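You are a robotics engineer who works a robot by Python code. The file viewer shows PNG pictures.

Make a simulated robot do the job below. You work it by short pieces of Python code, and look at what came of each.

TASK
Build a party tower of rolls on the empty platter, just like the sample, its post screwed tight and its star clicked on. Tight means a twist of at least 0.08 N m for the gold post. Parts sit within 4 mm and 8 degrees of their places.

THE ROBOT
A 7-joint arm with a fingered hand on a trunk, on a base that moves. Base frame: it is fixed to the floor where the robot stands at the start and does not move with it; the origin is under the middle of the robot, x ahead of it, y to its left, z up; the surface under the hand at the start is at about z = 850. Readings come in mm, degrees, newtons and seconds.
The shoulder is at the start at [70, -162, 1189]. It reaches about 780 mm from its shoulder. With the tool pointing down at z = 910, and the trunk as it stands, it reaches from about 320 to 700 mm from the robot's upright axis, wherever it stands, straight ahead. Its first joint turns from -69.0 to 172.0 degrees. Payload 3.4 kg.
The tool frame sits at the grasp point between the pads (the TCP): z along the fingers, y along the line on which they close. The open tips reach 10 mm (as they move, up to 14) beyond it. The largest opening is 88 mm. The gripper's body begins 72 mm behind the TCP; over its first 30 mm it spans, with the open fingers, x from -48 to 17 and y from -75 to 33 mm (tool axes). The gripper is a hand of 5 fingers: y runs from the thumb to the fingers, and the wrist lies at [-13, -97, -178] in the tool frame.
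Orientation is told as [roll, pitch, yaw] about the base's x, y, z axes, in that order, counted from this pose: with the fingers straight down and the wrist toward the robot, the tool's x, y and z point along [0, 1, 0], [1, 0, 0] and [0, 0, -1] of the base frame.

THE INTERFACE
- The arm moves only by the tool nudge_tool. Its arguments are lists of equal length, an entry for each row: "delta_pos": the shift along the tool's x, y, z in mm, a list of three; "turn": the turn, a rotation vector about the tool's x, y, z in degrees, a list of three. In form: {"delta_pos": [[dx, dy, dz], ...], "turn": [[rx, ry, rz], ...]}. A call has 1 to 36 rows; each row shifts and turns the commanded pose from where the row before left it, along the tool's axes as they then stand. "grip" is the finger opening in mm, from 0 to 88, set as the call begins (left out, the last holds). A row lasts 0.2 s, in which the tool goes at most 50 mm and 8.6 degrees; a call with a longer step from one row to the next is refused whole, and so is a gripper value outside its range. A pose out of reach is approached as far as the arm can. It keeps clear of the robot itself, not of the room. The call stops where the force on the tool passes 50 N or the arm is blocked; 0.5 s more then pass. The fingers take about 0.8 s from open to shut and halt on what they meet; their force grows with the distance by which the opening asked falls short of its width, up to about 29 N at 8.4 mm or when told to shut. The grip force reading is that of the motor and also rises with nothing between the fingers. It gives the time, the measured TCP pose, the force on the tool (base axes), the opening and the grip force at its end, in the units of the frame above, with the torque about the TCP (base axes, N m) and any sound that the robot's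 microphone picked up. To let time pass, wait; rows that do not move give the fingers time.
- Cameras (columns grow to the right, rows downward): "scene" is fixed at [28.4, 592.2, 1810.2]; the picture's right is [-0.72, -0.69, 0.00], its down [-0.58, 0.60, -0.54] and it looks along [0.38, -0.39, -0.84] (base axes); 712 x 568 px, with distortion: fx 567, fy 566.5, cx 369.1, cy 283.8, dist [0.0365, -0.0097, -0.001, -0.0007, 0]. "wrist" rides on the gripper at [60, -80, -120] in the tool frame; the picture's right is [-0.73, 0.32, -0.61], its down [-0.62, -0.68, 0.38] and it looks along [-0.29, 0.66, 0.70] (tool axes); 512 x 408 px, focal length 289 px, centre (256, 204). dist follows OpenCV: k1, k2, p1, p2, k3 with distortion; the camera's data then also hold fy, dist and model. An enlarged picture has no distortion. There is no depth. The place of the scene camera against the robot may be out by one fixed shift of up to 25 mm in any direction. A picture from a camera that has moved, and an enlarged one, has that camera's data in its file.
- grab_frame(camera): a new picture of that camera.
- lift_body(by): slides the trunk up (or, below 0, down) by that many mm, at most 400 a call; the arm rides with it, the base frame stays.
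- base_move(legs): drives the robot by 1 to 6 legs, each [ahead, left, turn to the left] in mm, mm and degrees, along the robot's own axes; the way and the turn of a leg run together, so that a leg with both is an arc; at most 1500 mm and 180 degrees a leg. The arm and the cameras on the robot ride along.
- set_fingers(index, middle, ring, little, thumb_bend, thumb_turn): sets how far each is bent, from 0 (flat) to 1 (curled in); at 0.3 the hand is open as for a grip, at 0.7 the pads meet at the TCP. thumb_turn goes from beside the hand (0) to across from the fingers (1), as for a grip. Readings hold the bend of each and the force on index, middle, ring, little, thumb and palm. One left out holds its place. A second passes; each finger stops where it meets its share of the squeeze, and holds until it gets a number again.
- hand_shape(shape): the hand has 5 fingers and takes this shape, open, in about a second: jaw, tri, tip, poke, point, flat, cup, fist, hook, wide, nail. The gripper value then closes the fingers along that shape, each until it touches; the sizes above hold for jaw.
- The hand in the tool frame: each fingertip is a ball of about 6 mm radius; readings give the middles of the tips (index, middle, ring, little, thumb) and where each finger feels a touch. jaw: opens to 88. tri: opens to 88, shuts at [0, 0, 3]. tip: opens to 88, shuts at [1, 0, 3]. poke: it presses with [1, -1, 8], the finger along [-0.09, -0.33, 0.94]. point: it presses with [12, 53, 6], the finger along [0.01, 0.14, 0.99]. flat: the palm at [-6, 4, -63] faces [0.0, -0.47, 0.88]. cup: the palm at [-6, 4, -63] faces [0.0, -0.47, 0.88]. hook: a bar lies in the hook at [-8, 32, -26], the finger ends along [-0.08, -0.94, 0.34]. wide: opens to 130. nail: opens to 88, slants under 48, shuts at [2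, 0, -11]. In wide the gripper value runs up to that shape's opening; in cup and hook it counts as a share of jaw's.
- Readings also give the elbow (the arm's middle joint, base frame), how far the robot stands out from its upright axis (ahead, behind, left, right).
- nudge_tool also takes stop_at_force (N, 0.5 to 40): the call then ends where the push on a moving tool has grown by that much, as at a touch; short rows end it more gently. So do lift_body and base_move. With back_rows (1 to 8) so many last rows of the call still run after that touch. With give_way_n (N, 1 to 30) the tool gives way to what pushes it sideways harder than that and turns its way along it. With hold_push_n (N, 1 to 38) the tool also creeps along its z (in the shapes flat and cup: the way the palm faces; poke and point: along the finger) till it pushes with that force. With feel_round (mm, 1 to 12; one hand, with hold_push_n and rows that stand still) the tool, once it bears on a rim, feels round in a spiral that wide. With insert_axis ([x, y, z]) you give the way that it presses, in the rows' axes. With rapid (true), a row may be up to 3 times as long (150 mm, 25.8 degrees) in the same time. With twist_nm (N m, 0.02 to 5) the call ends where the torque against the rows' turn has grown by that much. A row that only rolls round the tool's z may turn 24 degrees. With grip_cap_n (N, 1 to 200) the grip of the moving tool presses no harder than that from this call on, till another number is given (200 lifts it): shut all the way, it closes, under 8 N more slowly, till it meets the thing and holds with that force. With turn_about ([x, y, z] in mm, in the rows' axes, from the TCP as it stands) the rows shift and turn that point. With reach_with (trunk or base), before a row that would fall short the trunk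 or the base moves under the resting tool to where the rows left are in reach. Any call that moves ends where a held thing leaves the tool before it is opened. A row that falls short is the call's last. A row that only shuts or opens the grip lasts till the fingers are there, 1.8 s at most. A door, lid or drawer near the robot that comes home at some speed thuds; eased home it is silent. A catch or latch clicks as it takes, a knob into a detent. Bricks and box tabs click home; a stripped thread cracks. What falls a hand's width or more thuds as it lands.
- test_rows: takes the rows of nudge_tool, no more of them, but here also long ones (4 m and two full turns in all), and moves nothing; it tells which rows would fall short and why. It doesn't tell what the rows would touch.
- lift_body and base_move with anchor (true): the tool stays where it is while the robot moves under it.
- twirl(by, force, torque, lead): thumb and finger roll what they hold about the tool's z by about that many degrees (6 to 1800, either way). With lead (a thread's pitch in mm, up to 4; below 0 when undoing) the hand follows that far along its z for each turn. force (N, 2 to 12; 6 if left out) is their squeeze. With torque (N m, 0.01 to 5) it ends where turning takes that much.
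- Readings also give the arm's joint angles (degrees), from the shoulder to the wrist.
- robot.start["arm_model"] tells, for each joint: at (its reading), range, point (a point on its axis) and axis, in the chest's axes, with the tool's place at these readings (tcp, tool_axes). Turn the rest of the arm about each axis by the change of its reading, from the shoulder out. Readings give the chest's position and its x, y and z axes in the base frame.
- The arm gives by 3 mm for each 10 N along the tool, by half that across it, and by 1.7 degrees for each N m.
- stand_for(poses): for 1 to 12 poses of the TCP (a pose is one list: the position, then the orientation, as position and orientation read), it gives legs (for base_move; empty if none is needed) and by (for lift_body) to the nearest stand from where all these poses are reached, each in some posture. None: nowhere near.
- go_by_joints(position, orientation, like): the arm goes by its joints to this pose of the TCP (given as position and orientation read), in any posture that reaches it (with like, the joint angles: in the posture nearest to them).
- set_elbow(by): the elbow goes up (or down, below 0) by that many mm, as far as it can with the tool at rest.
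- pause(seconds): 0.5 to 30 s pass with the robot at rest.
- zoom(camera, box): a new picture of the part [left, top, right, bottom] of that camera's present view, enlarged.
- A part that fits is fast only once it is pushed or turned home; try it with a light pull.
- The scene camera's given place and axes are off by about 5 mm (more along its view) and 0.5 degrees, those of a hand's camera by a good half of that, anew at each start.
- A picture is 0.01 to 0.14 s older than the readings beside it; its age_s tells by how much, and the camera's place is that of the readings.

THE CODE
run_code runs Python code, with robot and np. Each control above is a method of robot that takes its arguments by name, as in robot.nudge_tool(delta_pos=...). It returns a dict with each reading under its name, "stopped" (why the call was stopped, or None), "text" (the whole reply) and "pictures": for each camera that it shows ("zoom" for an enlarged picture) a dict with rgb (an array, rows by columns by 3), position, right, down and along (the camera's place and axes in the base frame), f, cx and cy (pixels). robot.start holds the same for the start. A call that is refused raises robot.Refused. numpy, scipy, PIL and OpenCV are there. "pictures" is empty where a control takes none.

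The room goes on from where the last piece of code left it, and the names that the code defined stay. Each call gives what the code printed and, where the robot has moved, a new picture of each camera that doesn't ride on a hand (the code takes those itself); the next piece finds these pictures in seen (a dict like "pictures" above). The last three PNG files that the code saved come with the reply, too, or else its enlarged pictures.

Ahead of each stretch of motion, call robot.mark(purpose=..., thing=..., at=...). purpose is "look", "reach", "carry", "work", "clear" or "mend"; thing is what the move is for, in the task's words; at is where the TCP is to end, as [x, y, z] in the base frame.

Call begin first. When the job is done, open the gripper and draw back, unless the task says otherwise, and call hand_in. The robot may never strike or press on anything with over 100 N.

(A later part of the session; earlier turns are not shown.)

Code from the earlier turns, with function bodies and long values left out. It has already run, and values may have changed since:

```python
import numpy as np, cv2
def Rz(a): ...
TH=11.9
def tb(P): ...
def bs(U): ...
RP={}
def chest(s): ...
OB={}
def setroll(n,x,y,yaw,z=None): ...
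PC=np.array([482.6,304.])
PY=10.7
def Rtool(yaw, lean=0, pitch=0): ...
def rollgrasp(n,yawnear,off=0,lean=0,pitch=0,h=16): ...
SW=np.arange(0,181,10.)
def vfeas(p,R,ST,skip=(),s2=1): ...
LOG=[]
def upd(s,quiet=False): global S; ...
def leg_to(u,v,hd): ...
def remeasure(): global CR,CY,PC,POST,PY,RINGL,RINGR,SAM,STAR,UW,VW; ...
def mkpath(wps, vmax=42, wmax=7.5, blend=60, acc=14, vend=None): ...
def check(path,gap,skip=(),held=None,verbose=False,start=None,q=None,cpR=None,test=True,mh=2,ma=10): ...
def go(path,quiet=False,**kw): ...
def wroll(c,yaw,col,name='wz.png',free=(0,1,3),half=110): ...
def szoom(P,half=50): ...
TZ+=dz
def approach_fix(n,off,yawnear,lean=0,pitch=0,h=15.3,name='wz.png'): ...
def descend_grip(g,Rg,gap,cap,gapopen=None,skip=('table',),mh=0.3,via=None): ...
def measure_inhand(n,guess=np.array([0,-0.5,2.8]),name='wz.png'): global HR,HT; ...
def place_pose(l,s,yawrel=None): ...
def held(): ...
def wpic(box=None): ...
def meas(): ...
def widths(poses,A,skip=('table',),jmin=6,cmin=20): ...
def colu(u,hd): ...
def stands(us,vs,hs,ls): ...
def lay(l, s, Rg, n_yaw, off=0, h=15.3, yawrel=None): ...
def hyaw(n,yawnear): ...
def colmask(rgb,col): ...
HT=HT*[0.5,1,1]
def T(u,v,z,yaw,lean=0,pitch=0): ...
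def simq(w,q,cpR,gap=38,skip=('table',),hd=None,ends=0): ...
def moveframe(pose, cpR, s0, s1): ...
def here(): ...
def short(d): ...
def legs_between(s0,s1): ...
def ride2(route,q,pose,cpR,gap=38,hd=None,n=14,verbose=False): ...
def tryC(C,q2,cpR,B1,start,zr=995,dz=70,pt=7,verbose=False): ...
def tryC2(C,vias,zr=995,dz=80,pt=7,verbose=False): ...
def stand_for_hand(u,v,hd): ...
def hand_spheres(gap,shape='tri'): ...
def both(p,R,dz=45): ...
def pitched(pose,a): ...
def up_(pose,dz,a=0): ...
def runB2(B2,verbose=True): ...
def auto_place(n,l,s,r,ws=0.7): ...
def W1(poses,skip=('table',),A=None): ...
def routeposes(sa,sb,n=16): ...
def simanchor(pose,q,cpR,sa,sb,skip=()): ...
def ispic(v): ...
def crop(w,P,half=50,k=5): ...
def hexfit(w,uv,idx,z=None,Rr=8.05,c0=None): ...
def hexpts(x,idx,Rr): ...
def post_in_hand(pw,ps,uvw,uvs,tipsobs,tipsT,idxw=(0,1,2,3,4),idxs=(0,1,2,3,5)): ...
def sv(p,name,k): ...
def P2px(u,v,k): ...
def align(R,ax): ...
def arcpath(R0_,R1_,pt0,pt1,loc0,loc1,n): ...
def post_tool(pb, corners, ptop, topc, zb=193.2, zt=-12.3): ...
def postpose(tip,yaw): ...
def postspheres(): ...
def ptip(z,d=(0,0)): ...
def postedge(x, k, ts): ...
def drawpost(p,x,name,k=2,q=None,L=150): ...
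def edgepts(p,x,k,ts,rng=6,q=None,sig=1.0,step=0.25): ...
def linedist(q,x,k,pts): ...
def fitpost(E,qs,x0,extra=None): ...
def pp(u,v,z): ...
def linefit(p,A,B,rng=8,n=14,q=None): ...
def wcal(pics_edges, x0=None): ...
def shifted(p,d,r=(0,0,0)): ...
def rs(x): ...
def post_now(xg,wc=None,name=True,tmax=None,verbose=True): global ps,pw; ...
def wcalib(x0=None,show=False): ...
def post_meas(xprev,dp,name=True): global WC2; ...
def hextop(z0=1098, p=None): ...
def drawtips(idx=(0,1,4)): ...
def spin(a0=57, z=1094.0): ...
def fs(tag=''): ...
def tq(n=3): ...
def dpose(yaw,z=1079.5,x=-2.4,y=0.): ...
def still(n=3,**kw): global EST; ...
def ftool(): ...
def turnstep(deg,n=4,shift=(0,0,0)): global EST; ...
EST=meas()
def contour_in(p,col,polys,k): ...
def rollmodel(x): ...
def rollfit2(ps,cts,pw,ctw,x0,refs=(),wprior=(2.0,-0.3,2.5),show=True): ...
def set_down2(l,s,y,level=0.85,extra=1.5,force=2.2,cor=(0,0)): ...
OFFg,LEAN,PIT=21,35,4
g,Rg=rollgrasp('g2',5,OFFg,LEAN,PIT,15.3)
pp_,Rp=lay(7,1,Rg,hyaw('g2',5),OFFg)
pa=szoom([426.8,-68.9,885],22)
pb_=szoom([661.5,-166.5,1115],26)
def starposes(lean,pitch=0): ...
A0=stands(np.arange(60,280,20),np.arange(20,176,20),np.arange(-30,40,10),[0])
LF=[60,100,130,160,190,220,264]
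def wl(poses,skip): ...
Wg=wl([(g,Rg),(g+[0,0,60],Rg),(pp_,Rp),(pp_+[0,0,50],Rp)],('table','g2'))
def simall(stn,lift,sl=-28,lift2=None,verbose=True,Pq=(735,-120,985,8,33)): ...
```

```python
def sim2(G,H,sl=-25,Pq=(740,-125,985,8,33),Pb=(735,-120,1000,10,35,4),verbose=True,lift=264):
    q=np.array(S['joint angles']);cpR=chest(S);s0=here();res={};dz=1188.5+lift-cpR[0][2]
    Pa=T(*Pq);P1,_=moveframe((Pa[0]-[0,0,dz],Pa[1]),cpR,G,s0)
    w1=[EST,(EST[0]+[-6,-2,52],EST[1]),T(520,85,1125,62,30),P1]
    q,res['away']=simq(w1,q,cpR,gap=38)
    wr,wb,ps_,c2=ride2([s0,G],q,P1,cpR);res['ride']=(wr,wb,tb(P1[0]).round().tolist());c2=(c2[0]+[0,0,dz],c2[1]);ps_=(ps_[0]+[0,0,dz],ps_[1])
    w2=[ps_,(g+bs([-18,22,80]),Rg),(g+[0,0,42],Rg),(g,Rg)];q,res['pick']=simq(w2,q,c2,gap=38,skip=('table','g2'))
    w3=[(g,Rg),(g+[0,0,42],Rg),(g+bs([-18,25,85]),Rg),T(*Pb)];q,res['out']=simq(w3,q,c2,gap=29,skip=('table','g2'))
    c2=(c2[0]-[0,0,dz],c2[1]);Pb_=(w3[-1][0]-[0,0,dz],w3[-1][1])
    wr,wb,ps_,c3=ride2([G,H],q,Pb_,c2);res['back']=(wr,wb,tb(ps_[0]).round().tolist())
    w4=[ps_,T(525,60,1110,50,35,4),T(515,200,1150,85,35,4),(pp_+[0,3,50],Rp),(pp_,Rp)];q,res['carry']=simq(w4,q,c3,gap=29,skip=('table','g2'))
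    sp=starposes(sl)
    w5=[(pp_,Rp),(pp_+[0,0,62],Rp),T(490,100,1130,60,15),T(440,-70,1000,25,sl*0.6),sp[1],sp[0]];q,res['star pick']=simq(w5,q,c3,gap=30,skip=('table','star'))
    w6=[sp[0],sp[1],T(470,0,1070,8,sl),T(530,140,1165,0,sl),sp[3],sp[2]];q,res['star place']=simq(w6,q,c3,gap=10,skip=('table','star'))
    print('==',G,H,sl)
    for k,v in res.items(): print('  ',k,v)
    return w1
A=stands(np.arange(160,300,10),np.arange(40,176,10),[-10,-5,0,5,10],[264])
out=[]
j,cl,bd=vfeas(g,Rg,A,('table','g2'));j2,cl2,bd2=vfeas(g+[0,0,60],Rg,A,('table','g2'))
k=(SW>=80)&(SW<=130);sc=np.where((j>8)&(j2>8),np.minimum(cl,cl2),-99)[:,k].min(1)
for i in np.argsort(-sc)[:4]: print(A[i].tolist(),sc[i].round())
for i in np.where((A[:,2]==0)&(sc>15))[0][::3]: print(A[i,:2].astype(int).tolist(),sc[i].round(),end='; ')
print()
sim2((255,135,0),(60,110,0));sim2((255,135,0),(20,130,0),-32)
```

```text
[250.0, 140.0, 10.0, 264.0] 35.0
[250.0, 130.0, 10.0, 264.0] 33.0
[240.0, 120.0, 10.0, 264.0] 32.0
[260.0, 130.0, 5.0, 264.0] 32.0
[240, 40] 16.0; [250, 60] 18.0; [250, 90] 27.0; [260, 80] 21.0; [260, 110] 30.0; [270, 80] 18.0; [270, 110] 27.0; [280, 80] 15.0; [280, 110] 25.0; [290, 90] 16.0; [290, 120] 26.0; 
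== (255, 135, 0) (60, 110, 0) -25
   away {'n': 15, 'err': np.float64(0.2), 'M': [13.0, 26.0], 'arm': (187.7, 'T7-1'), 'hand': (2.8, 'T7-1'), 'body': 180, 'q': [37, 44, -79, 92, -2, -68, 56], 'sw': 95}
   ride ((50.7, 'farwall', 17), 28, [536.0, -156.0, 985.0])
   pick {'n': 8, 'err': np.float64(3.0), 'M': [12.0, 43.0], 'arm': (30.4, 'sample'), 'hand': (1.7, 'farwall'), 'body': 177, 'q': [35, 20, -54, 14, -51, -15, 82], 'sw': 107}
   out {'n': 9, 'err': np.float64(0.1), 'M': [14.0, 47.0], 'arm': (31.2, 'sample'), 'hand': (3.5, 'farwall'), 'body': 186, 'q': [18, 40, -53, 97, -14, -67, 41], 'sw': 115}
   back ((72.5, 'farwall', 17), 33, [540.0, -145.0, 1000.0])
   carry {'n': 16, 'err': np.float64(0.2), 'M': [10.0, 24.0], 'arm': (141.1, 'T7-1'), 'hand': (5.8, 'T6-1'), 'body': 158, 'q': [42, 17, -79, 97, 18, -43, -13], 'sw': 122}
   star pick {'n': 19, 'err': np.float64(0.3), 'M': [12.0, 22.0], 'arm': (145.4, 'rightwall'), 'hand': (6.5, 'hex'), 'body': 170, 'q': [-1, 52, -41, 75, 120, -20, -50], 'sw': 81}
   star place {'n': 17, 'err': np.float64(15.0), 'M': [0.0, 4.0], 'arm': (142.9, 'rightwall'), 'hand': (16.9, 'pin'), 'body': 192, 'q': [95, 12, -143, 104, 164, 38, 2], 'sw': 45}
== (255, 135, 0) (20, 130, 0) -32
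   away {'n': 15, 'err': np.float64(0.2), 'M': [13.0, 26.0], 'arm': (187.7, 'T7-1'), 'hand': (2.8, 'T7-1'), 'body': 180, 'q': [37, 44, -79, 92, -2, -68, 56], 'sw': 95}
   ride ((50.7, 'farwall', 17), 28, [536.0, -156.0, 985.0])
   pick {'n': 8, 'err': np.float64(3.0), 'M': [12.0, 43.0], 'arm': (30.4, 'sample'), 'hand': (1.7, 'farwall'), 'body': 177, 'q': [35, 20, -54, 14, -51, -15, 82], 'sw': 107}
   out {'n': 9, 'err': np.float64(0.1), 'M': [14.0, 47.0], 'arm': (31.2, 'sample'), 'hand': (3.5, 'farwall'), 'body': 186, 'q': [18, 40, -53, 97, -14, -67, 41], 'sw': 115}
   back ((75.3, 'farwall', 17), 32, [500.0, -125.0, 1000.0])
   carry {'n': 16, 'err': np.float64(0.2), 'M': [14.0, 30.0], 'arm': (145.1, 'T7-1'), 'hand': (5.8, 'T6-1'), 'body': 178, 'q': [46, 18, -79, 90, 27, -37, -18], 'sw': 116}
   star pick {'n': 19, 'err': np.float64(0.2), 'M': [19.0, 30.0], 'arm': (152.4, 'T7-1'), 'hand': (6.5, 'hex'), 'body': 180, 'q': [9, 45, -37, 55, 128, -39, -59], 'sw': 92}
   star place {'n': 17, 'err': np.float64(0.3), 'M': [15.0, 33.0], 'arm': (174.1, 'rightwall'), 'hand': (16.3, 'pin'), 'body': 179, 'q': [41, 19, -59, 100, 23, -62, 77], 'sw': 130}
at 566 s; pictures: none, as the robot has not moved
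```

```python
PIT=6;g,Rg=rollgrasp('g2',5,OFFg,LEAN,PIT,15.3);pp_,Rp=lay(7,1,Rg,hyaw('g2',5),OFFg)
for G in ((268,115,0),(275,120,0),(265,115,3)): w1=sim2(G,(20,130,0),-32,Pq=(745,-135,985,8,33),Pb=(735,-120,1000,10,35,6))
```

```text
== (268, 115, 0) (20, 130, 0) -32
   away {'n': 15, 'err': np.float64(0.2), 'M': [11.0, 26.0], 'arm': (187.7, 'T7-1'), 'hand': (2.8, 'T7-1'), 'body': 179, 'q': [37, 44, -79, 94, -3, -70, 56], 'sw': 96}
   ride ((45.7, 'farwall', 17), 46, [528.0, -145.0, 985.0])
   pick {'n': 8, 'err': np.float64(0.2), 'M': [13.0, 49.0], 'arm': (22.7, 'sample'), 'hand': (2.9, 'farwall'), 'body': 192, 'q': [34, 28, -77, 33, -29, -29, 83], 'sw': 85}
   out {'n': 9, 'err': np.float64(0.1), 'M': [7.0, 44.0], 'arm': (22.9, 'sample'), 'hand': (4.7, 'farwall'), 'body': 200, 'q': [33, 44, -79, 100, -13, -74, 60], 'sw': 98}
   back ((77.4, 'farwall', 17), 48, [487.0, -105.0, 1000.0])
   carry {'n': 15, 'err': np.float64(0.2), 'M': [7.0, 30.0], 'arm': (148.3, 'T7-1'), 'hand': (5.1, 'T6-1'), 'body': 192, 'q': [57, 20, -95, 90, 19, -29, 4], 'sw': 100}
   star pick {'n': 19, 'err': np.float64(0.3), 'M': [21.0, 31.0], 'arm': (156.2, 'T7-1'), 'hand': (6.5, 'hex'), 'body': 195, 'q': [14, 49, -52, 55, 143, -35, -66], 'sw': 80}
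   star place {'n': 17, 'err': np.float64(15.0), 'M': [2.0, 3.0], 'arm': (170.4, 'rightwall'), 'hand': (16.3, 'pin'), 'body': 219, 'q': [97, 12, -145, 96, 161, 29, 10], 'sw': 42}
== (275, 120, 0) (20, 130, 0) -32
   away {'n': 15, 'err': np.float64(0.2), 'M': [11.0, 25.0], 'arm': (187.7, 'T7-1'), 'hand': (2.8, 'T7-1'), 'body': 179, 'q': [36, 45, -80, 95, -4, -70, 57], 'sw': 95}
   ride ((45.7, 'farwall', 17), 40, [521.0, -150.0, 985.0])
   pick {'n': 8, 'err': np.float64(0.2), 'M': [13.0, 49.0], 'arm': (22.5, 'sample'), 'hand': (2.9, 'farwall'), 'body': 196, 'q': [33, 30, -77, 36, -29, -30, 83], 'sw': 84}
   out {'n': 9, 'err': np.float64(0.1), 'M': [7.0, 43.0], 'arm': (22.7, 'sample'), 'hand': (4.7, 'farwall'), 'body': 204, 'q': [33, 46, -79, 101, -13, -74, 60], 'sw': 97}
   back ((77.9, 'farwall', 17), 42, [480.0, -110.0, 1000.0])
   carry {'n': 15, 'err': np.float64(0.2), 'M': [7.0, 30.0], 'arm': (148.3, 'T7-1'), 'hand': (5.1, 'T6-1'), 'body': 192, 'q': [57, 20, -95, 90, 19, -29, 4], 'sw': 100}
   star pick {'n': 19, 'err': np.float64(0.3), 'M': [21.0, 31.0], 'arm': (156.2, 'T7-1'), 'hand': (6.5, 'hex'), 'body': 195, 'q': [14, 49, -52, 55, 143, -35, -66], 'sw': 80}
   star place {'n': 17, 'err': np.float64(15.0), 'M': [2.0, 2.0], 'arm': (170.4, 'rightwall'), 'hand': (16.3, 'pin'), 'body': 219, 'q': [97, 12, -145, 96, 162, 29, 10], 'sw': 42}
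== (265, 115, 3) (20, 130, 0) -32
   away {'n': 15, 'err': np.float64(0.2), 'M': [11.0, 25.0], 'arm': (188.0, 'T7-1'), 'hand': (2.8, 'T7-1'), 'body': 179, 'q': [36, 47, -79, 95, -3, -70, 59], 'sw': 93}
   ride ((45.7, 'farwall', 17), 47, [517.0, -170.0, 985.0])
   pick {'n': 8, 'err': np.float64(0.2), 'M': [13.0, 48.0], 'arm': (22.7, 'sample'), 'hand': (2.9, 'farwall'), 'body': 200, 'q': [32, 31, -77, 35, -28, -30, 84], 'sw': 82}
   out {'n': 9, 'err': np.float64(0.1), 'M': [7.0, 43.0], 'arm': (22.9, 'sample'), 'hand': (4.7, 'farwall'), 'body': 207, 'q': [32, 47, -79, 101, -12, -74, 62], 'sw': 95}
   back ((78.0, 'farwall', 17), 49, [477.0, -129.0, 1000.0])
   carry {'n': 16, 'err': np.float64(0.2), 'M': [7.0, 30.0], 'arm': (148.3, 'T7-1'), 'hand': (5.1, 'T6-1'), 'body': 192, 'q': [57, 20, -95, 90, 19, -29, 4], 'sw': 100}
   star pick {'n': 19, 'err': np.float64(0.3), 'M': [21.0, 31.0], 'arm': (156.2, 'T7-1'), 'hand': (6.5, 'hex'), 'body': 195, 'q': [14, 49, -52, 55, 143, -35, -66], 'sw': 80}
   star place {'n': 17, 'err': np.float64(15.0), 'M': [2.0, 2.0], 'arm': (170.4, 'rightwall'), 'hand': (16.3, 'pin'), 'body': 219, 'q': [97, 12, -145, 96, 162, 29, 10], 'sw': 42}
at 566 s; pictures: none, as the robot has not moved
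```

```python
for G in ((268,135,3),(262,138,8)): w1=sim2(G,(20,130,0),-32,Pq=(745,-125,985,8,33),Pb=(738,-130,985,10,35,6))
```

```text
== (268, 135, 3) (20, 130, 0) -32
   away {'n': 16, 'err': np.float64(0.2), 'M': [11.0, 25.0], 'arm': (187.5, 'T7-1'), 'hand': (2.8, 'T7-1'), 'body': 178, 'q': [35, 48, -79, 96, -3, -69, 59], 'sw': 91}
   ride ((45.7, 'farwall', 17), 26, [513.0, -180.0, 985.0])
   pick {'n': 8, 'err': np.float64(0.2), 'M': [14.0, 49.0], 'arm': (25.6, 'sample'), 'hand': (2.9, 'farwall'), 'body': 200, 'q': [32, 32, -76, 32, -32, -26, 88], 'sw': 80}
   out {'n': 8, 'err': np.float64(0.2), 'M': [13.0, 47.0], 'arm': (26.0, 'sample'), 'hand': (4.7, 'farwall'), 'body': 210, 'q': [31, 50, -78, 97, -14, -68, 64], 'sw': 90}
   back ((64.6, 'star', 25), 30, [475.0, -159.0, 985.0])
   carry {'n': 17, 'err': np.float64(0.2), 'M': [12.0, 30.0], 'arm': (148.3, 'T7-1'), 'hand': (5.1, 'T6-1'), 'body': 192, 'q': [57, 20, -95, 90, 19, -29, 4], 'sw': 100}
   star pick {'n': 19, 'err': np.float64(0.3), 'M': [21.0, 31.0], 'arm': (156.1, 'T7-1'), 'hand': (6.5, 'hex'), 'body': 195, 'q': [14, 49, -51, 55, 143, -35, -66], 'sw': 80}
   star place {'n': 17, 'err': np.float64(15.0), 'M': [2.0, 3.0], 'arm': (170.4, 'rightwall'), 'hand': (16.3, 'pin'), 'body': 219, 'q': [97, 12, -145, 96, 161, 29, 10], 'sw': 42}
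== (262, 138, 8) (20, 130, 0) -32
   away {'n': 17, 'err': np.float64(0.2), 'M': [11.0, 24.0], 'arm': (182.4, 'rightwall'), 'hand': (2.8, 'T7-1'), 'body': 177, 'q': [34, 54, -79, 97, -2, -68, 63], 'sw': 85}
   ride ((26.3, 'sample', 14), 24, [492.0, -223.0, 985.0])
   pick {'n': 8, 'err': np.float64(0.2), 'M': [14.0, 49.0], 'arm': (26.8, 'sample'), 'hand': (2.9, 'farwall'), 'body': 211, 'q': [30, 36, -76, 33, -31, -27, 92], 'sw': 74}
   out {'n': 8, 'err': np.float64(0.2), 'M': [12.0, 46.0], 'arm': (27.2, 'sample'), 'hand': (4.7, 'farwall'), 'body': 221, 'q': [29, 55, -78, 98, -13, -69, 69], 'sw': 83}
   back ((49.6, 'sample', 14), 29, [454.0, -202.0, 985.0])
   carry {'n': 18, 'err': np.float64(0.2), 'M': [12.0, 30.0], 'arm': (148.3, 'T7-1'), 'hand': (5.1, 'T6-1'), 'body': 192, 'q': [57, 20, -95, 90, 19, -29, 4], 'sw': 100}
   star pick {'n': 19, 'err': np.float64(0.3), 'M': [21.0, 31.0], 'arm': (156.2, 'T7-1'), 'hand': (6.5, 'hex'), 'body': 195, 'q': [14, 49, -52, 55, 143, -35, -66], 'sw': 80}
   star place {'n': 17, 'err': np.float64(15.0), 'M': [2.0, 2.0], 'arm': (170.4, 'rightwall'), 'hand': (16.3, 'pin'), 'body': 219, 'q': [97, 12, -145, 96, 162, 29, 10], 'sw': 42}
at 566 s; pictures: none, as the robot has not moved
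```

```python
us=[(round(tb(np.array([*L['robot x, y, heading'][:2],0]))[0]),round(L['robot x, y, heading'][2]-TH)) for L in LOG if 'robot x, y, heading' in L];print(sorted(set(us),key=lambda t:-colu(*t))[:4],[round(colu(*t)) for t in sorted(set(us),key=lambda t:-colu(*t))[:4]])
G=(268,128,0);w1=sim2(G,(20,130,0),-32,Pq=(745,-125,985,8,33),Pb=(738,-130,985,10,35,6))
path=mkpath(w1,vmax=38,acc=8,blend=30)
if check(path,38,skip=('table',),mh=0.5):
    robot.mark(purpose='reach',thing='green roll',at=g.round(1).tolist())
    go(path)
    print(ride2([here(),G],np.array(S['joint angles']),EST,chest(S))[:2],leg_to(*G))
```

```text
[(203, 40), (108, 72), (107, 72), (193, 28)] [250, 218, 217, 211]
== (268, 128, 0) (20, 130, 0) -32
   away {'n': 15, 'err': np.float64(0.2), 'M': [11.0, 26.0], 'arm': (187.7, 'T7-1'), 'hand': (2.8, 'T7-1'), 'body': 179, 'q': [37, 44, -79, 94, -3, -70, 56], 'sw': 95}
   ride ((45.7, 'farwall', 17), 33, [528.0, -148.0, 985.0])
   pick {'n': 8, 'err': np.float64(0.2), 'M': [13.0, 48.0], 'arm': (24.9, 'sample'), 'hand': (2.9, 'farwall'), 'body': 191, 'q': [34, 28, -76, 29, -32, -26, 85], 'sw': 84}
   out {'n': 8, 'err': np.float64(0.2), 'M': [12.0, 48.0], 'arm': (25.1, 'sample'), 'hand': (4.7, 'farwall'), 'body': 201, 'q': [32, 46, -78, 96, -14, -69, 61], 'sw': 94}
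   back ((74.4, 'farwall', 17), 36, [490.0, -128.0, 985.0])
   carry {'n': 16, 'err': np.float64(0.2), 'M': [12.0, 30.0], 'arm': (148.3, 'T7-1'), 'hand': (5.1, 'T6-1'), 'body': 192, 'q': [57, 20, -95, 90, 19, -29, 4], 'sw': 100}
   star pick {'n': 19, 'err': np.float64(0.3), 'M': [21.0, 31.0], 'arm': (156.1, 'T7-1'), 'hand': (6.5, 'hex'), 'body': 195, 'q': [14, 49, -51, 55, 143, -35, -66], 'sw': 80}
   star place {'n': 17, 'err': np.float64(15.0), 'M': [2.0, 3.0], 'arm': (170.4, 'rightwall'), 'hand': (16.3, 'pin'), 'body': 219, 'q': [97, 12, -145, 96, 161, 29, 10], 'sw': 42}
17 rows; hand (2.8, 'T7-1', 9, 0) arm (184.4, 'T7-1', 0, 0) held  ikerr 0.2 margins [11. 26.] q end [ 37.  44. -80.  94.  -3. -70.  56.] sw 95
t 569.5 stop  | pos [548.8, -34.6, 985.8] tb [ 529.9 -147.   985.8] ori [-33.2, -0.1, 19.3] | F [0.3, -0.7, 0.8] gap 37.3 ff [0.1, 0.0, 0.1] False | q [36, 44, -78, 94, -4, -70, 55] sw 97 cz 1452.3
   err [1.8 1.2 0.3] [-0.16, -0.24, 0.15]
((44.5, 'farwall', 17), 33) [213.77940627440282, 18.993306603905353, 0.7000000000000011]
at 570 s; pictures: scene
```

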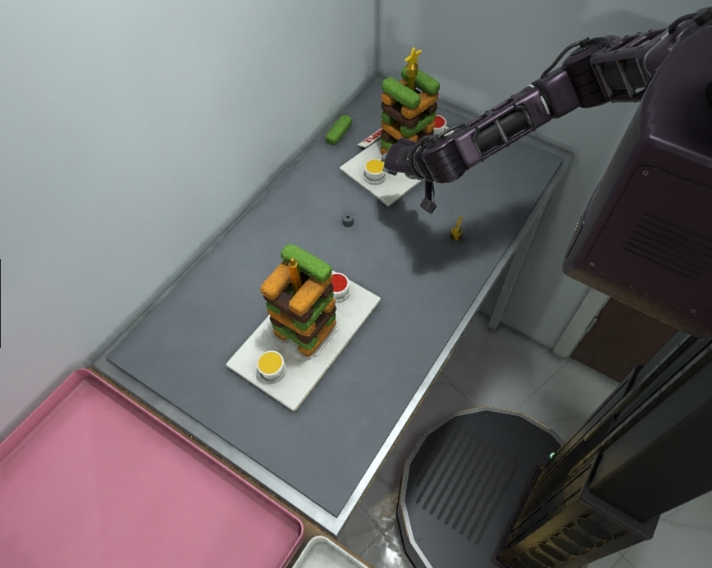

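```python
upd(robot.base_move(legs=[leg_to(*G)]));EST=meas();print(here())
w2=[EST,(g+bs([-18,22,85]),Rg),(g+bs([-5,0,46]),Rg)]
path=mkpath(w2,vmax=30,acc=8,blend=25)
ok=check(path+mkpath([path[-1],(g+bs([-2,0,0]),Rg)],vmax=14),38,skip=('table',),mh=0.5,verbose=True)
```

```text
t 571.1 stop  | pos [761.4, 34.2, 984.2] tb [ 752.1 -123.5  984.2] ori [-33.2, 0.0, 20.0] | F [0.8, 0.4, 0.5] gap 37.3 ff [0.0, 0.0, 0.0] False | q [36, 44, -78, 94, -4, -70, 56] sw 97 cz 1451.8
(np.float64(268.3894010599734), np.float64(124.73772243659393), 0.1999999999999993)
0 [ 752.8 -129.4  982.3] [ 36.  44. -78.  94.  -4. -69.  56.] sw 96 e 0.1 (38.0, 'farwall', 17) (94.0, 'sstar', 3) 
1 [ 755.2 -142.8  979.7] [ 35.  45. -78.  92.  -5. -67.  57.] sw 94 e 0.3 (35.9, 'farwall', 17) (90.6, 'sstar', 2) 
2 [ 758.9 -163.5  975.6] [ 35.  47. -78.  90.  -6. -63.  58.] sw 91 e 0.1 (32.6, 'farwall', 17) (82.8, 'sstar', 2) 
3 [ 763.9 -191.3  970.1] [ 34.  48. -77.  86.  -8. -59.  61.] sw 88 e 0.0 (28.3, 'farwall', 17) (70.2, 'sstar', 1) 
4 [ 768.9 -219.   964.5] [ 34.  49. -77.  82. -10. -54.  63.] sw 85 e 0.0 (24.0, 'farwall', 17) (53.7, 'sstar', 1) 
5 [ 775.  -241.2  952.3] [ 33.  48. -76.  75. -13. -49.  66.] sw 83 e 0.0 (18.4, 'farwall', 17) (40.9, 'sstar', 1) 
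6 [ 780.4 -252.5  937. ] [ 33.  46. -76.  68. -15. -44.  68.] sw 83 e 0.1 (13.0, 'farwall', 17) (31.8, 'sample', 0) 
7 [ 784.  -258.6  926.1] [ 33.  44. -76.  62. -17. -41.  70.] sw 82 e 0.0 (9.4, 'farwall', 17) (25.1, 'sample', 0) 
8 [ 785.5 -261.2  921.6] [ 33.  43. -76.  60. -18. -40.  70.] sw 82 e 0.2 (7.9, 'farwall', 17) (22.7, 'sample', 0) 
9 [ 786.2 -261.2  911.1] [ 33.  41. -76.  56. -20. -38.  72.] sw 83 e 0.0 (7.2, 'farwall', 17) (21.5, 'sample', 0) 
10 [ 787.1 -261.2  897.9] [ 32.  38. -75.  50. -23. -35.  75.] sw 83 e 0.0 (6.3, 'farwall', 17) (22.5, 'sample', 0) 
11 [ 787.9 -261.2  884.8] [ 32.  34. -75.  43. -27. -32.  79.] sw 84 e 0.0 (1.6, 'g2', 9) (25.8, 'sample', 0) 
12 [ 788.5 -261.2  875.6] [ 32.  31. -75.  37. -30. -29.  82.] sw 85 e 0.0 (1.1, 'g2', 14) (28.9, 'sample', 0) 
13 rows; hand (1.1, 'g2', 14, 12) arm (21.5, 'sample', 0, 9) held  ikerr 0.3 margins [12. 48.] q end [ 32.  31. -75.  37. -30. -29.  82.] sw 85
at 571 s; pictures: scene
```

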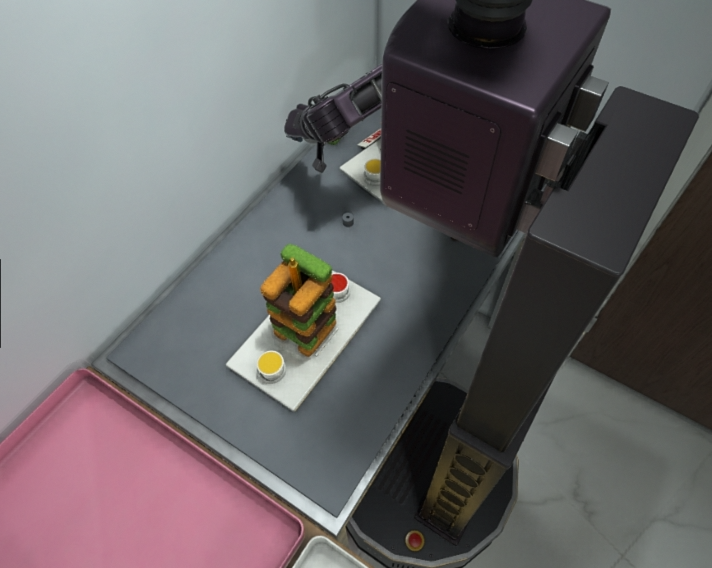

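```python
xw,e,p_,ct=wroll(OB['g2'][1],OB['g2'][2],'g',half=80);print(xw,e,len(ct),'table off',tb(xw[:3])-tb(OB['g2'][1]))
w=wpic();sv(w,'w.png',2)
```

```text
[ 830.1 -107.6  872.8  107.4    0.     0. ] 0.21697487397480042 142 table off [-2.4  5.7  0. ]
at 571 s; pictures: wz.png, w.png
```

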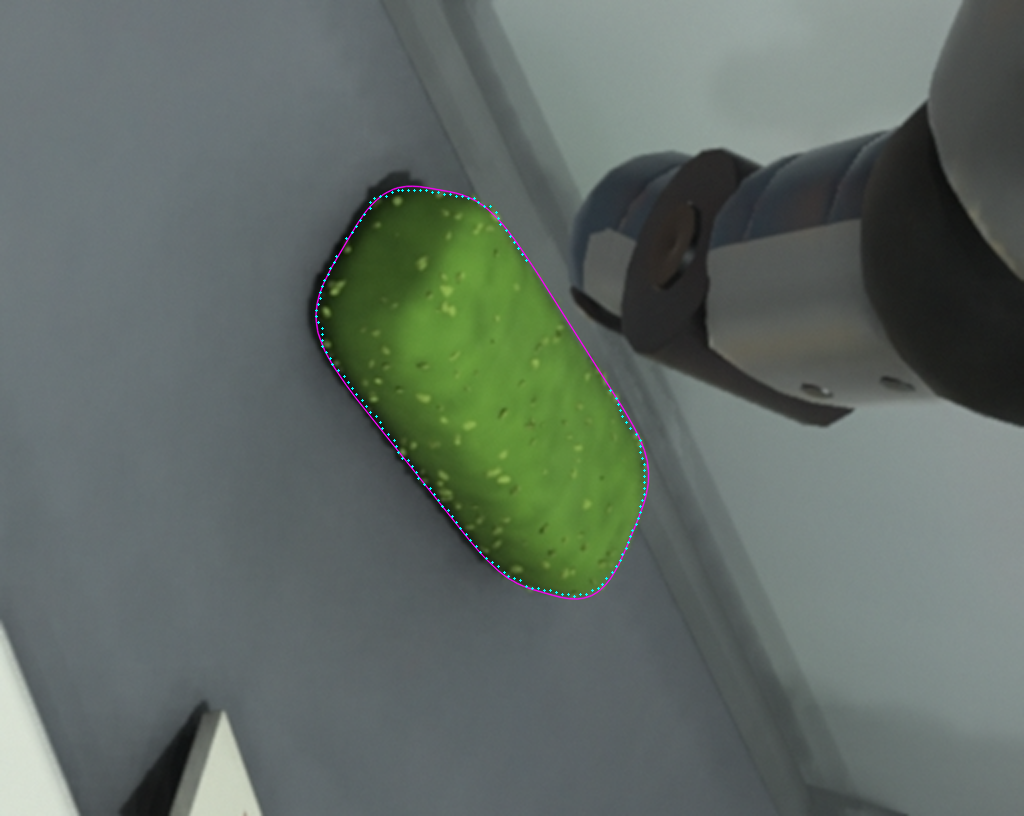

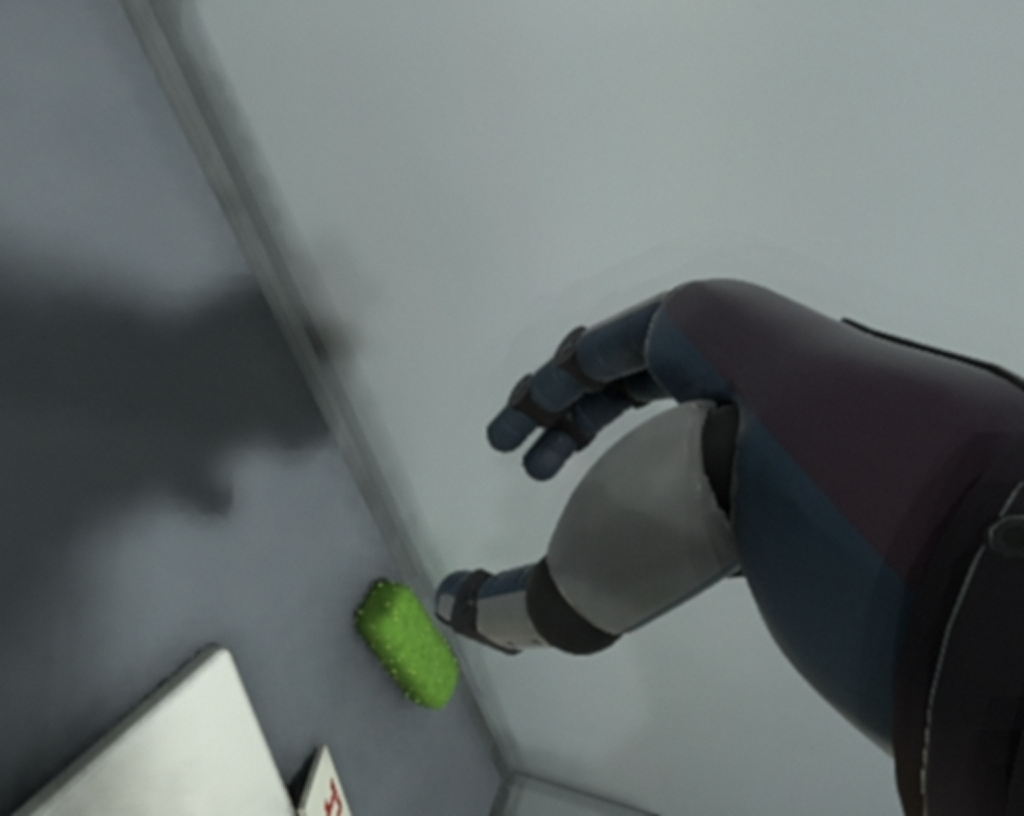

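```python
w2=[EST,(g+bs([-20,26,85]),Rg),(g+bs([-8,4,42]),Rg)]
path=mkpath(w2,vmax=30,acc=8,blend=25)
if check(path,38,skip=('table',),mh=0.5):
    go(path)
    g_,Rg_,d,e=approach_fix('g2',OFFg,5,LEAN,PIT);print(tb(d))
    w=wpic();sv(w,'w.png',2)
```

```text
9 rows; hand (10.9, 'farwall', 17, 8) arm (24.1, 'sample', 0, 8) held  ikerr 0.3 margins [12. 50.] q end [ 33.  42. -76.  60. -18. -40.  71.] sw 83
t 573.3 stop  | pos [815.8, -91.2, 920.7] tb [ 779.5 -257.5  920.7] ori [-35.2, -6.0, 17.3] | F [-0.1, -0.2, -0.8] gap 37.3 ff [0.0, 0.0, 0.0] False | q [32, 42, -76, 60, -18, -40, 70] sw 83 cz 1451.8
   err [-3.3 -1.5  2.4] [-0.08, -0.14, 0.13]
wrist sees g2 off by (tool) [ 3.6 -4.5 -3.1] yaw 0.4 e 0.19 179
[-4.9  4.2  0. ]
at 573 s; pictures: scene, wz.png, w.png
```

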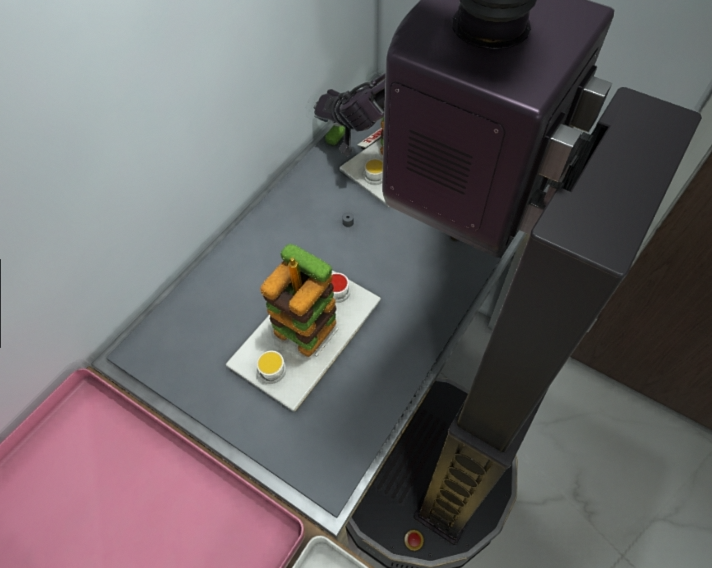

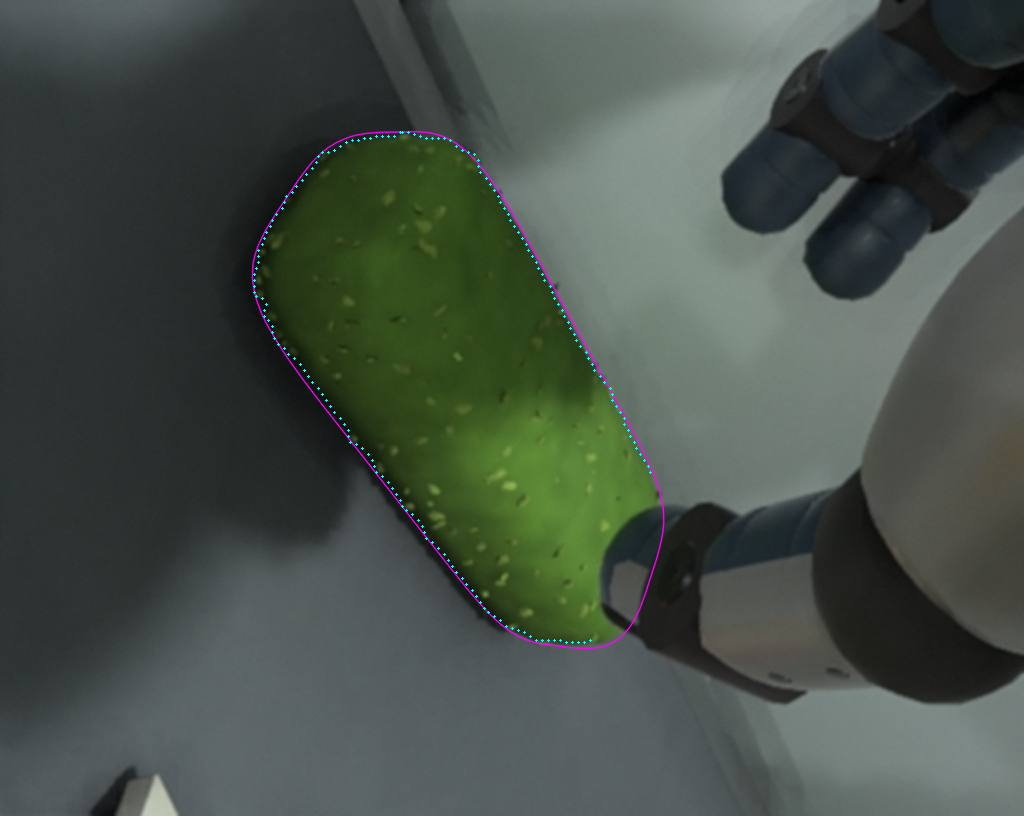

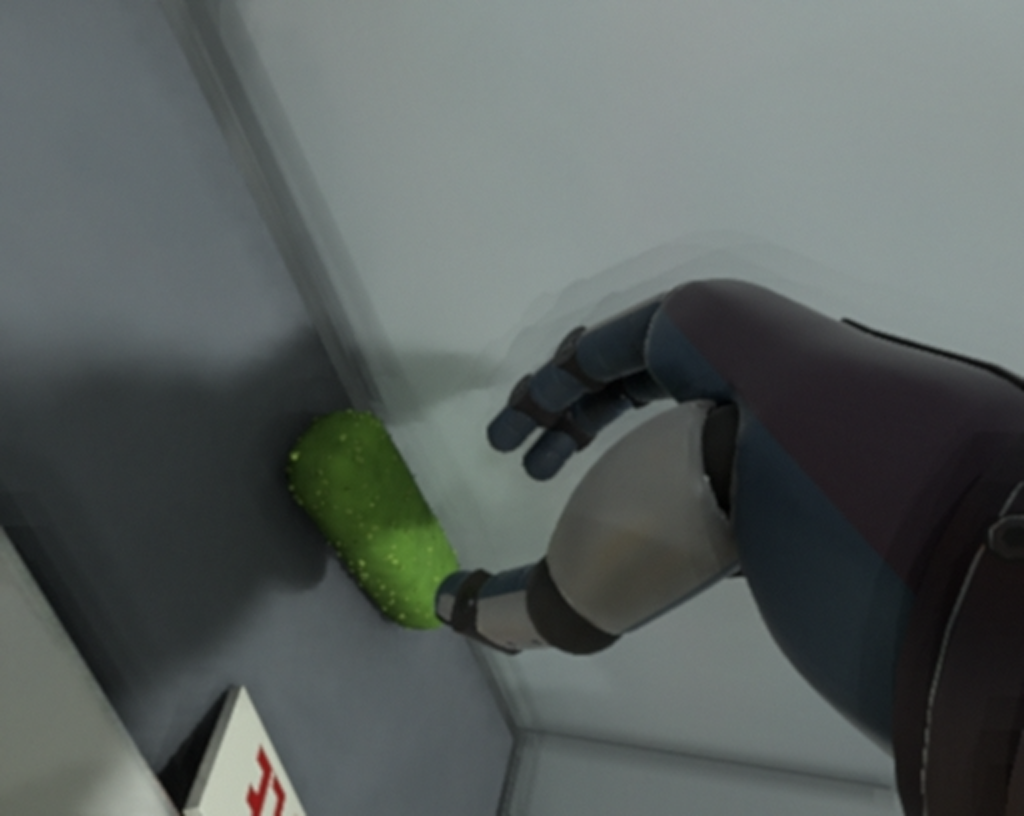

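```python
xw,e,p_,ct=wroll(OB['g2'][1]+d,OB['g2'][2],'g',free=(0,1,2,3));d3=xw[:3]-OB['g2'][1];print(tb(d3),e)
dd=bs([np.clip(0.5*(tb(d)[0]+tb(d3)[0]),-4.5,-2.5),0.5*(tb(d)[1]+tb(d3)[1]),0]);dzz=float(np.clip(d3[2]*0.5,-1.5,0));print(tb(dd),dzz)
gg=g_+dd+[0,0,dzz];setroll('g2',*(np.array(RP['g2'])+[dd[0],dd[1],0]))
ok=descend_grip(gg,Rg_,24,9,via=(gg+bs([-1,0,24]),Rg_));print(ok,S['fingertips'])
if ok:
    measure_inhand('g2',(OB['g2'][1]-EST[0])@EST[1]*[1,0,1]+[0,-.5,0]);OBg2=OB.pop('g2')
    print('along roll',(EST[1]@HT)@(Rz(RP['g2'][2])@[1,0,0]))
```

```text
[-3.6  2.9 -1.4] 0.1840318518281317
[-4.3  3.6  0. ] -0.6754011782671796
5 rows; hand (2.5, 'g2', 25, 4) arm (23.1, 'sample', 0, 0) held  ikerr 0.3 margins [32. 48.] q end [ 33.  30. -75.  34. -31. -28.  82.] sw 85
t 575.8 stop  | pos [822.7, -89.6, 874.4] tb [ 786.5 -257.3  874.4] ori [-35.2, -6.0, 17.3] | F [-0.1, 0.0, 0.3] gap 28.4 ff [4.2, 4.0, 8.0] False | q [32, 30, -74, 35, -31, -29, 82] sw 86 cz 1451.8
    mean force [0.02, 0.18, 0.08]
    touch [[6.1, 14.7, 2.7], [-7.5, 16.0, 3.3], None, None, [-0.8, -16.1, 2.8]]
True [[6.9, 18.5, 3.1], [-7.9, 20.6, 3.3], [-21.5, -5.9, -50.1], [-30.3, -6.3, -54.8], [-0.1, -19.8, 1.8]]
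in hand [-14.9  -2.3  12.2] yaw 0.8 e 0.21 78
along roll -19.19675504055957
at 576 s; pictures: scene, wz.png
```

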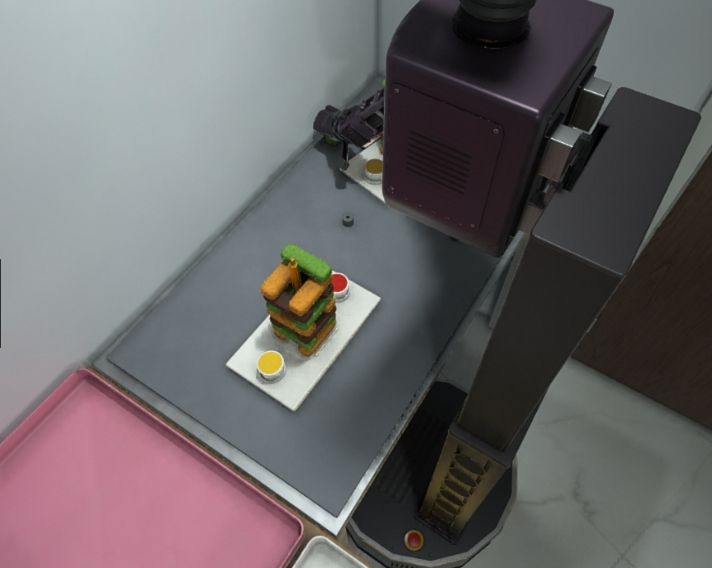

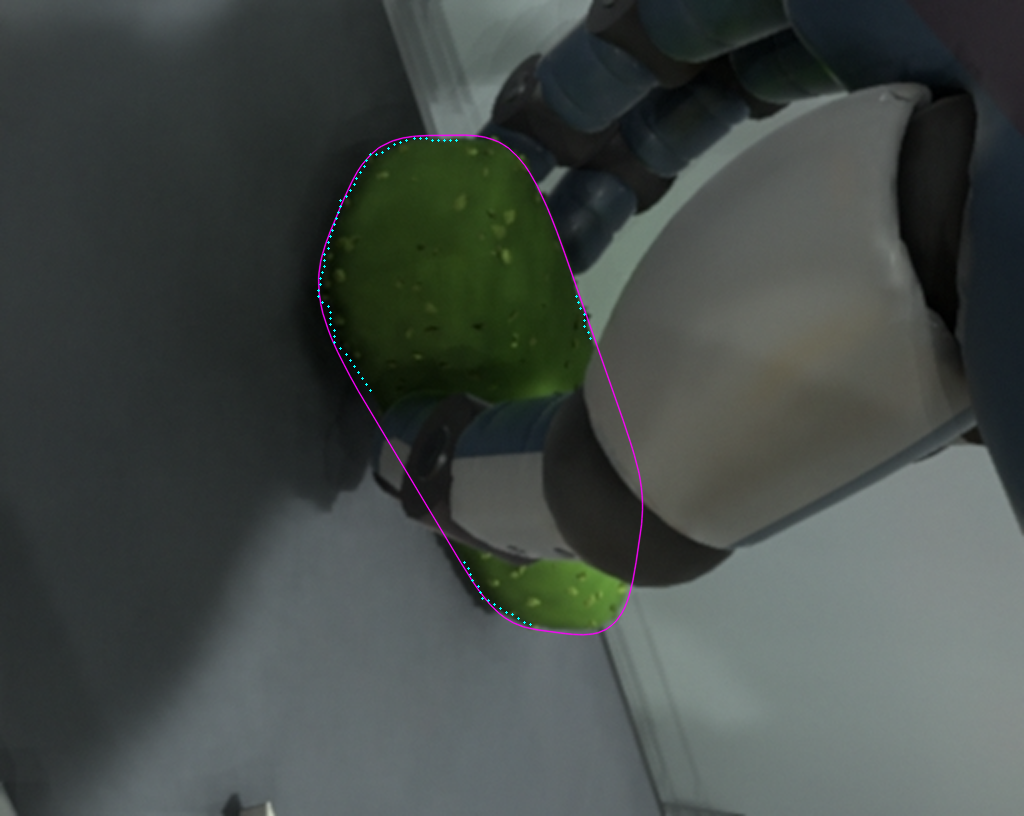

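```python
pp_,Rp=place_pose(7,1)
A=stands(np.arange(-60,140,20),np.arange(60,176,20),np.arange(-40,20,10),[264])
res=[]
for sl in (0,-12,-24,-34):
    sp=starposes(sl);Wd=widths([(pp_,Rp),(pp_+[0,0,50],Rp)]+sp,A,skip=('table','star','hex','pin'),jmin=10,cmin=25);m=Wd.min(1)
    for i in np.argsort(-m)[:5]: print(sl,A[i,:3].astype(int).tolist(),Wd[i].tolist())
```

```text
0 [-60, 160, -10] [12, 13, 14, 14, 6, 6]
0 [-60, 160, 0] [13, 14, 15, 15, 6, 5]
0 [-20, 160, -10] [13, 13, 15, 14, 5, 6]
0 [-40, 160, -10] [12, 13, 15, 14, 6, 5]
0 [-60, 80, 0] [12, 13, 15, 14, 6, 5]
-12 [-60, 160, -10] [12, 13, 13, 14, 12, 9]
-12 [-60, 120, -10] [11, 12, 14, 14, 9, 10]
-12 [-60, 140, -10] [11, 13, 13, 14, 11, 9]
-12 [-40, 120, -10] [11, 12, 14, 13, 10, 8]
-12 [-60, 60, 0] [11, 13, 14, 14, 11, 8]
-24 [-60, 80, 0] [12, 13, 14, 13, 13, 12]
-24 [-40, 60, 0] [12, 13, 13, 13, 13, 11]
-24 [-40, 120, -10] [11, 12, 12, 12, 12, 12]
-24 [-40, 140, -10] [12, 13, 13, 12, 13, 11]
-24 [-20, 100, -10] [11, 12, 13, 13, 12, 11]
-34 [-40, 60, 10] [13, 14, 13, 11, 14, 13]
-34 [-40, 60, 0] [12, 13, 12, 11, 13, 13]
-34 [-20, 60, 10] [13, 14, 12, 11, 14, 11]
-34 [-20, 60, 0] [12, 13, 13, 11, 13, 13]
-34 [0, 80, -10] [11, 11, 12, 11, 13, 12]
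at 576 s; pictures: none, as the robot has not moved
```

```python
print(sorted(set(us))[:4])
def sim3(H,sl,Pb=(738,-130,990,10,35,6),verbose=True):
    q=np.array(S['joint angles']);cpR=chest(S);res={}
    w3=[EST,(EST[0]+bs([-3,0,42]),EST[1]),(EST[0]+bs([-18,25,88]),EST[1]),T(*Pb)];q,res['out']=simq(w3,q,cpR,gap=29,skip=('table',))
    wr,wb,ps_,c3=ride2([here(),H],q,w3[-1],cpR,hd=held());res['back']=(wr,wb,tb(ps_[0]).round().tolist())
    w4=[ps_,T(500,40,1120,45,35,6),T(505,200,1165,84,35,6),(pp_+Rz(PY)@[-1,5,48],Rp),(pp_,Rp)];q,res['carry']=simq(w4,q,c3,gap=29,skip=('table',))
    sp=starposes(sl)
    w5=[(pp_,Rp),(pp_+[0,0,62],Rp),T(490,100,1130,60,15),T(440,-70,1000,25,sl*0.5),sp[1],sp[0]];q,res['star pick']=simq(w5,q,c3,gap=30,skip=('table','star'))
    w6=[sp[0],sp[1],T(470,0,1070,8,sl),T(530,140,1165,0,sl),sp[3],sp[2]];q,res['star place']=simq(w6,q,c3,gap=10,skip=('table','star'))
    print('==',H,sl)
    for k,v in res.items(): print('  ',k,v)
    return w3
for H,sl in (((-20,100,-10),-22),((0,100,-10),-24),((-10,120,-10),-18),((-20,70,0),-24)): w3=sim3(H,sl)
```

```text
[(-84, 18), (-37, 30), (-35, 21), (-2, -12)]
== (-20, 100, -10) -22
   out {'n': 8, 'err': np.float64(0.2), 'M': [12.0, 47.0], 'arm': (25.2, 'sample'), 'hand': (9.5, 'farwall'), 'body': 203, 'q': [31, 46, -76, 97, -14, -69, 59], 'sw': 96}
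   back ((-7.8, 'sample', 38), 43, [397.0, -234.0, 990.0])
   carry {'n': 19, 'err': np.float64(0.3), 'M': [10.0, 36.0], 'arm': (150.4, 'T7-1'), 'hand': (4.3, 'T6-1'), 'body': 160, 'q': [62, -3, -102, 65, 39, -19, -11], 'sw': 96}
   star pick {'n': 19, 'err': np.float64(0.3), 'M': [21.0, 37.0], 'arm': (157.9, 'T7-1'), 'hand': (6.1, 'hex'), 'body': 163, 'q': [31, 39, -70, 58, 116, -22, -42], 'sw': 91}
   star place {'n': 17, 'err': np.float64(0.2), 'M': [18.0, 22.0], 'arm': (162.8, 'rightwall'), 'hand': (17.2, 'pin'), 'body': 162, 'q': [59, -1, -78, 75, 30, -60, 77], 'sw': 118}
== (0, 100, -10) -24
   out {'n': 8, 'err': np.float64(0.2), 'M': [12.0, 47.0], 'arm': (25.2, 'sample'), 'hand': (9.5, 'farwall'), 'body': 203, 'q': [31, 46, -76, 97, -14, -69, 59], 'sw': 96}
   back ((-5.4, 'sample', 40), 43, [417.0, -234.0, 990.0])
   carry {'n': 19, 'err': np.float64(0.2), 'M': [10.0, 33.0], 'arm': (148.4, 'T7-1'), 'hand': (4.3, 'T6-1'), 'body': 159, 'q': [60, 0, -99, 72, 32, -23, -7], 'sw': 100}
   star pick {'n': 19, 'err': np.float64(0.3), 'M': [23.0, 38.0], 'arm': (155.9, 'T7-1'), 'hand': (6.1, 'hex'), 'body': 162, 'q': [28, 41, -68, 61, 119, -23, -45], 'sw': 89}
   star place {'n': 17, 'err': np.float64(0.3), 'M': [16.0, 25.0], 'arm': (154.6, 'rightwall'), 'hand': (17.0, 'pin'), 'body': 160, 'q': [56, 2, -76, 82, 27, -62, 79], 'sw': 121}
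== (-10, 120, -10) -18
   out {'n': 8, 'err': np.float64(0.2), 'M': [12.0, 47.0], 'arm': (25.2, 'sample'), 'hand': (9.5, 'farwall'), 'body': 203, 'q': [31, 46, -76, 97, -14, -69, 59], 'sw': 96}
   back ((3.2, 'sample', 38), 41, [407.0, -214.0, 990.0])
   carry {'n': 19, 'err': np.float64(0.2), 'M': [11.0, 34.0], 'arm': (149.7, 'T7-1'), 'hand': (4.3, 'T6-1'), 'body': 166, 'q': [62, 2, -101, 71, 35, -21, -8], 'sw': 97}
   star pick {'n': 19, 'err': np.float64(0.2), 'M': [26.0, 41.0], 'arm': (157.2, 'T7-1'), 'hand': (6.1, 'hex'), 'body': 169, 'q': [33, 43, -75, 62, 115, -18, -40], 'sw': 84}
   star place {'n': 17, 'err': np.float64(0.2), 'M': [12.0, 25.0], 'arm': (172.8, 'rightwall'), 'hand': (17.6, 'pin'), 'body': 163, 'q': [58, 2, -76, 80, 28, -65, 75], 'sw': 119}
== (-20, 70, 0) -24
   out {'n': 8, 'err': np.float64(0.2), 'M': [12.0, 47.0], 'arm': (25.2, 'sample'), 'hand': (9.5, 'farwall'), 'body': 203, 'q': [31, 46, -76, 97, -14, -69, 59], 'sw': 96}
   back ((18.0, 'sample', 40), 43, [449.0, -186.0, 990.0])
   carry {'n': 18, 'err': np.float64(0.2), 'M': [9.0, 34.0], 'arm': (147.7, 'T7-1'), 'hand': (4.3, 'T6-1'), 'body': 168, 'q': [59, 6, -94, 71, 28, -25, -4], 'sw': 102}
   star pick {'n': 19, 'err': np.float64(0.3), 'M': [22.0, 41.0], 'arm': (136.9, 'rightwall'), 'hand': (6.1, 'hex'), 'body': 171, 'q': [53, 46, -125, 67, 69, 19, 44], 'sw': 40}
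   star place {'n': 17, 'err': np.float64(0.2), 'M': [11.0, 28.0], 'arm': (134.7, 'rightwall'), 'hand': (17.0, 'pin'), 'body': 158, 'q': [50, 5, -62, 81, 21, -66, 73], 'sw': 132}
at 576 s; pictures: none, as the robot has not moved
```

```python
H=(-10,105,-10)
for Pb in ((740,-50,1010,14,35,6),(745,-20,1030,20,35,6),(750,10,1050,28,35,6)): w3=sim3(H,-22,Pb)
```

```text
== (-10, 105, -10) -22
   out {'n': 10, 'err': np.float64(0.1), 'M': [3.0, 42.0], 'arm': (25.3, 'sample'), 'hand': (9.5, 'farwall'), 'body': 204, 'q': [33, 38, -78, 102, -14, -78, 54], 'sw': 107}
   back ((66.1, 'sample', 38), 42, [423.0, -150.0, 1010.0])
   carry {'n': 17, 'err': np.float64(0.2), 'M': [3.0, 35.0], 'arm': (149.4, 'T7-1'), 'hand': (4.3, 'T6-1'), 'body': 161, 'q': [61, 0, -100, 69, 35, -21, -9], 'sw': 98}
   star pick {'n': 19, 'err': np.float64(0.3), 'M': [23.0, 38.0], 'arm': (156.9, 'T7-1'), 'hand': (6.1, 'hex'), 'body': 164, 'q': [30, 41, -70, 60, 117, -22, -43], 'sw': 89}
   star place {'n': 17, 'err': np.float64(0.2), 'M': [16.0, 24.0], 'arm': (162.1, 'rightwall'), 'hand': (17.2, 'pin'), 'body': 162, 'q': [58, 1, -77, 79, 29, -61, 78], 'sw': 118}
== (-10, 105, -10) -22
   out {'n': 11, 'err': np.float64(0.3), 'M': [3.0, 39.0], 'arm': (25.3, 'sample'), 'hand': (9.5, 'farwall'), 'body': 199, 'q': [35, 37, -79, 105, -13, -78, 50], 'sw': 109}
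   back ((74.5, 'farwall', 17), 42, [433.0, -122.0, 1030.0])
   carry {'n': 16, 'err': np.float64(0.2), 'M': [3.0, 35.0], 'arm': (149.4, 'T7-1'), 'hand': (4.3, 'T6-1'), 'body': 161, 'q': [61, 0, -100, 69, 35, -21, -9], 'sw': 98}
   star pick {'n': 19, 'err': np.float64(0.3), 'M': [23.0, 38.0], 'arm': (156.9, 'T7-1'), 'hand': (6.1, 'hex'), 'body': 164, 'q': [30, 41, -70, 60, 117, -22, -43], 'sw': 89}
   star place {'n': 17, 'err': np.float64(0.2), 'M': [16.0, 24.0], 'arm': (162.1, 'rightwall'), 'hand': (17.2, 'pin'), 'body': 162, 'q': [58, 1, -77, 79, 29, -62, 78], 'sw': 118}
== (-10, 105, -10) -22
   out {'n': 12, 'err': np.float64(0.3), 'M': [5.0, 35.0], 'arm': (25.3, 'sample'), 'hand': (9.5, 'farwall'), 'body': 191, 'q': [38, 37, -80, 109, -10, -76, 44], 'sw': 109}
   back ((72.6, 'farwall', 17), 42, [444.0, -93.0, 1050.0])
   carry {'n': 15, 'err': np.float64(0.2), 'M': [6.0, 34.0], 'arm': (149.4, 'T7-1'), 'hand': (4.3, 'T6-1'), 'body': 161, 'q': [61, 0, -100, 69, 35, -21, -9], 'sw': 98}
   star pick {'n': 19, 'err': np.float64(0.3), 'M': [23.0, 38.0], 'arm': (156.9, 'T7-1'), 'hand': (6.1, 'hex'), 'body': 164, 'q': [30, 41, -70, 60, 117, -22, -43], 'sw': 89}
   star place {'n': 17, 'err': np.float64(0.2), 'M': [16.0, 24.0], 'arm': (162.1, 'rightwall'), 'hand': (17.2, 'pin'), 'body': 162, 'q': [58, 1, -77, 79, 29, -61, 78], 'sw': 118}
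at 576 s; pictures: none, as the robot has not moved
```

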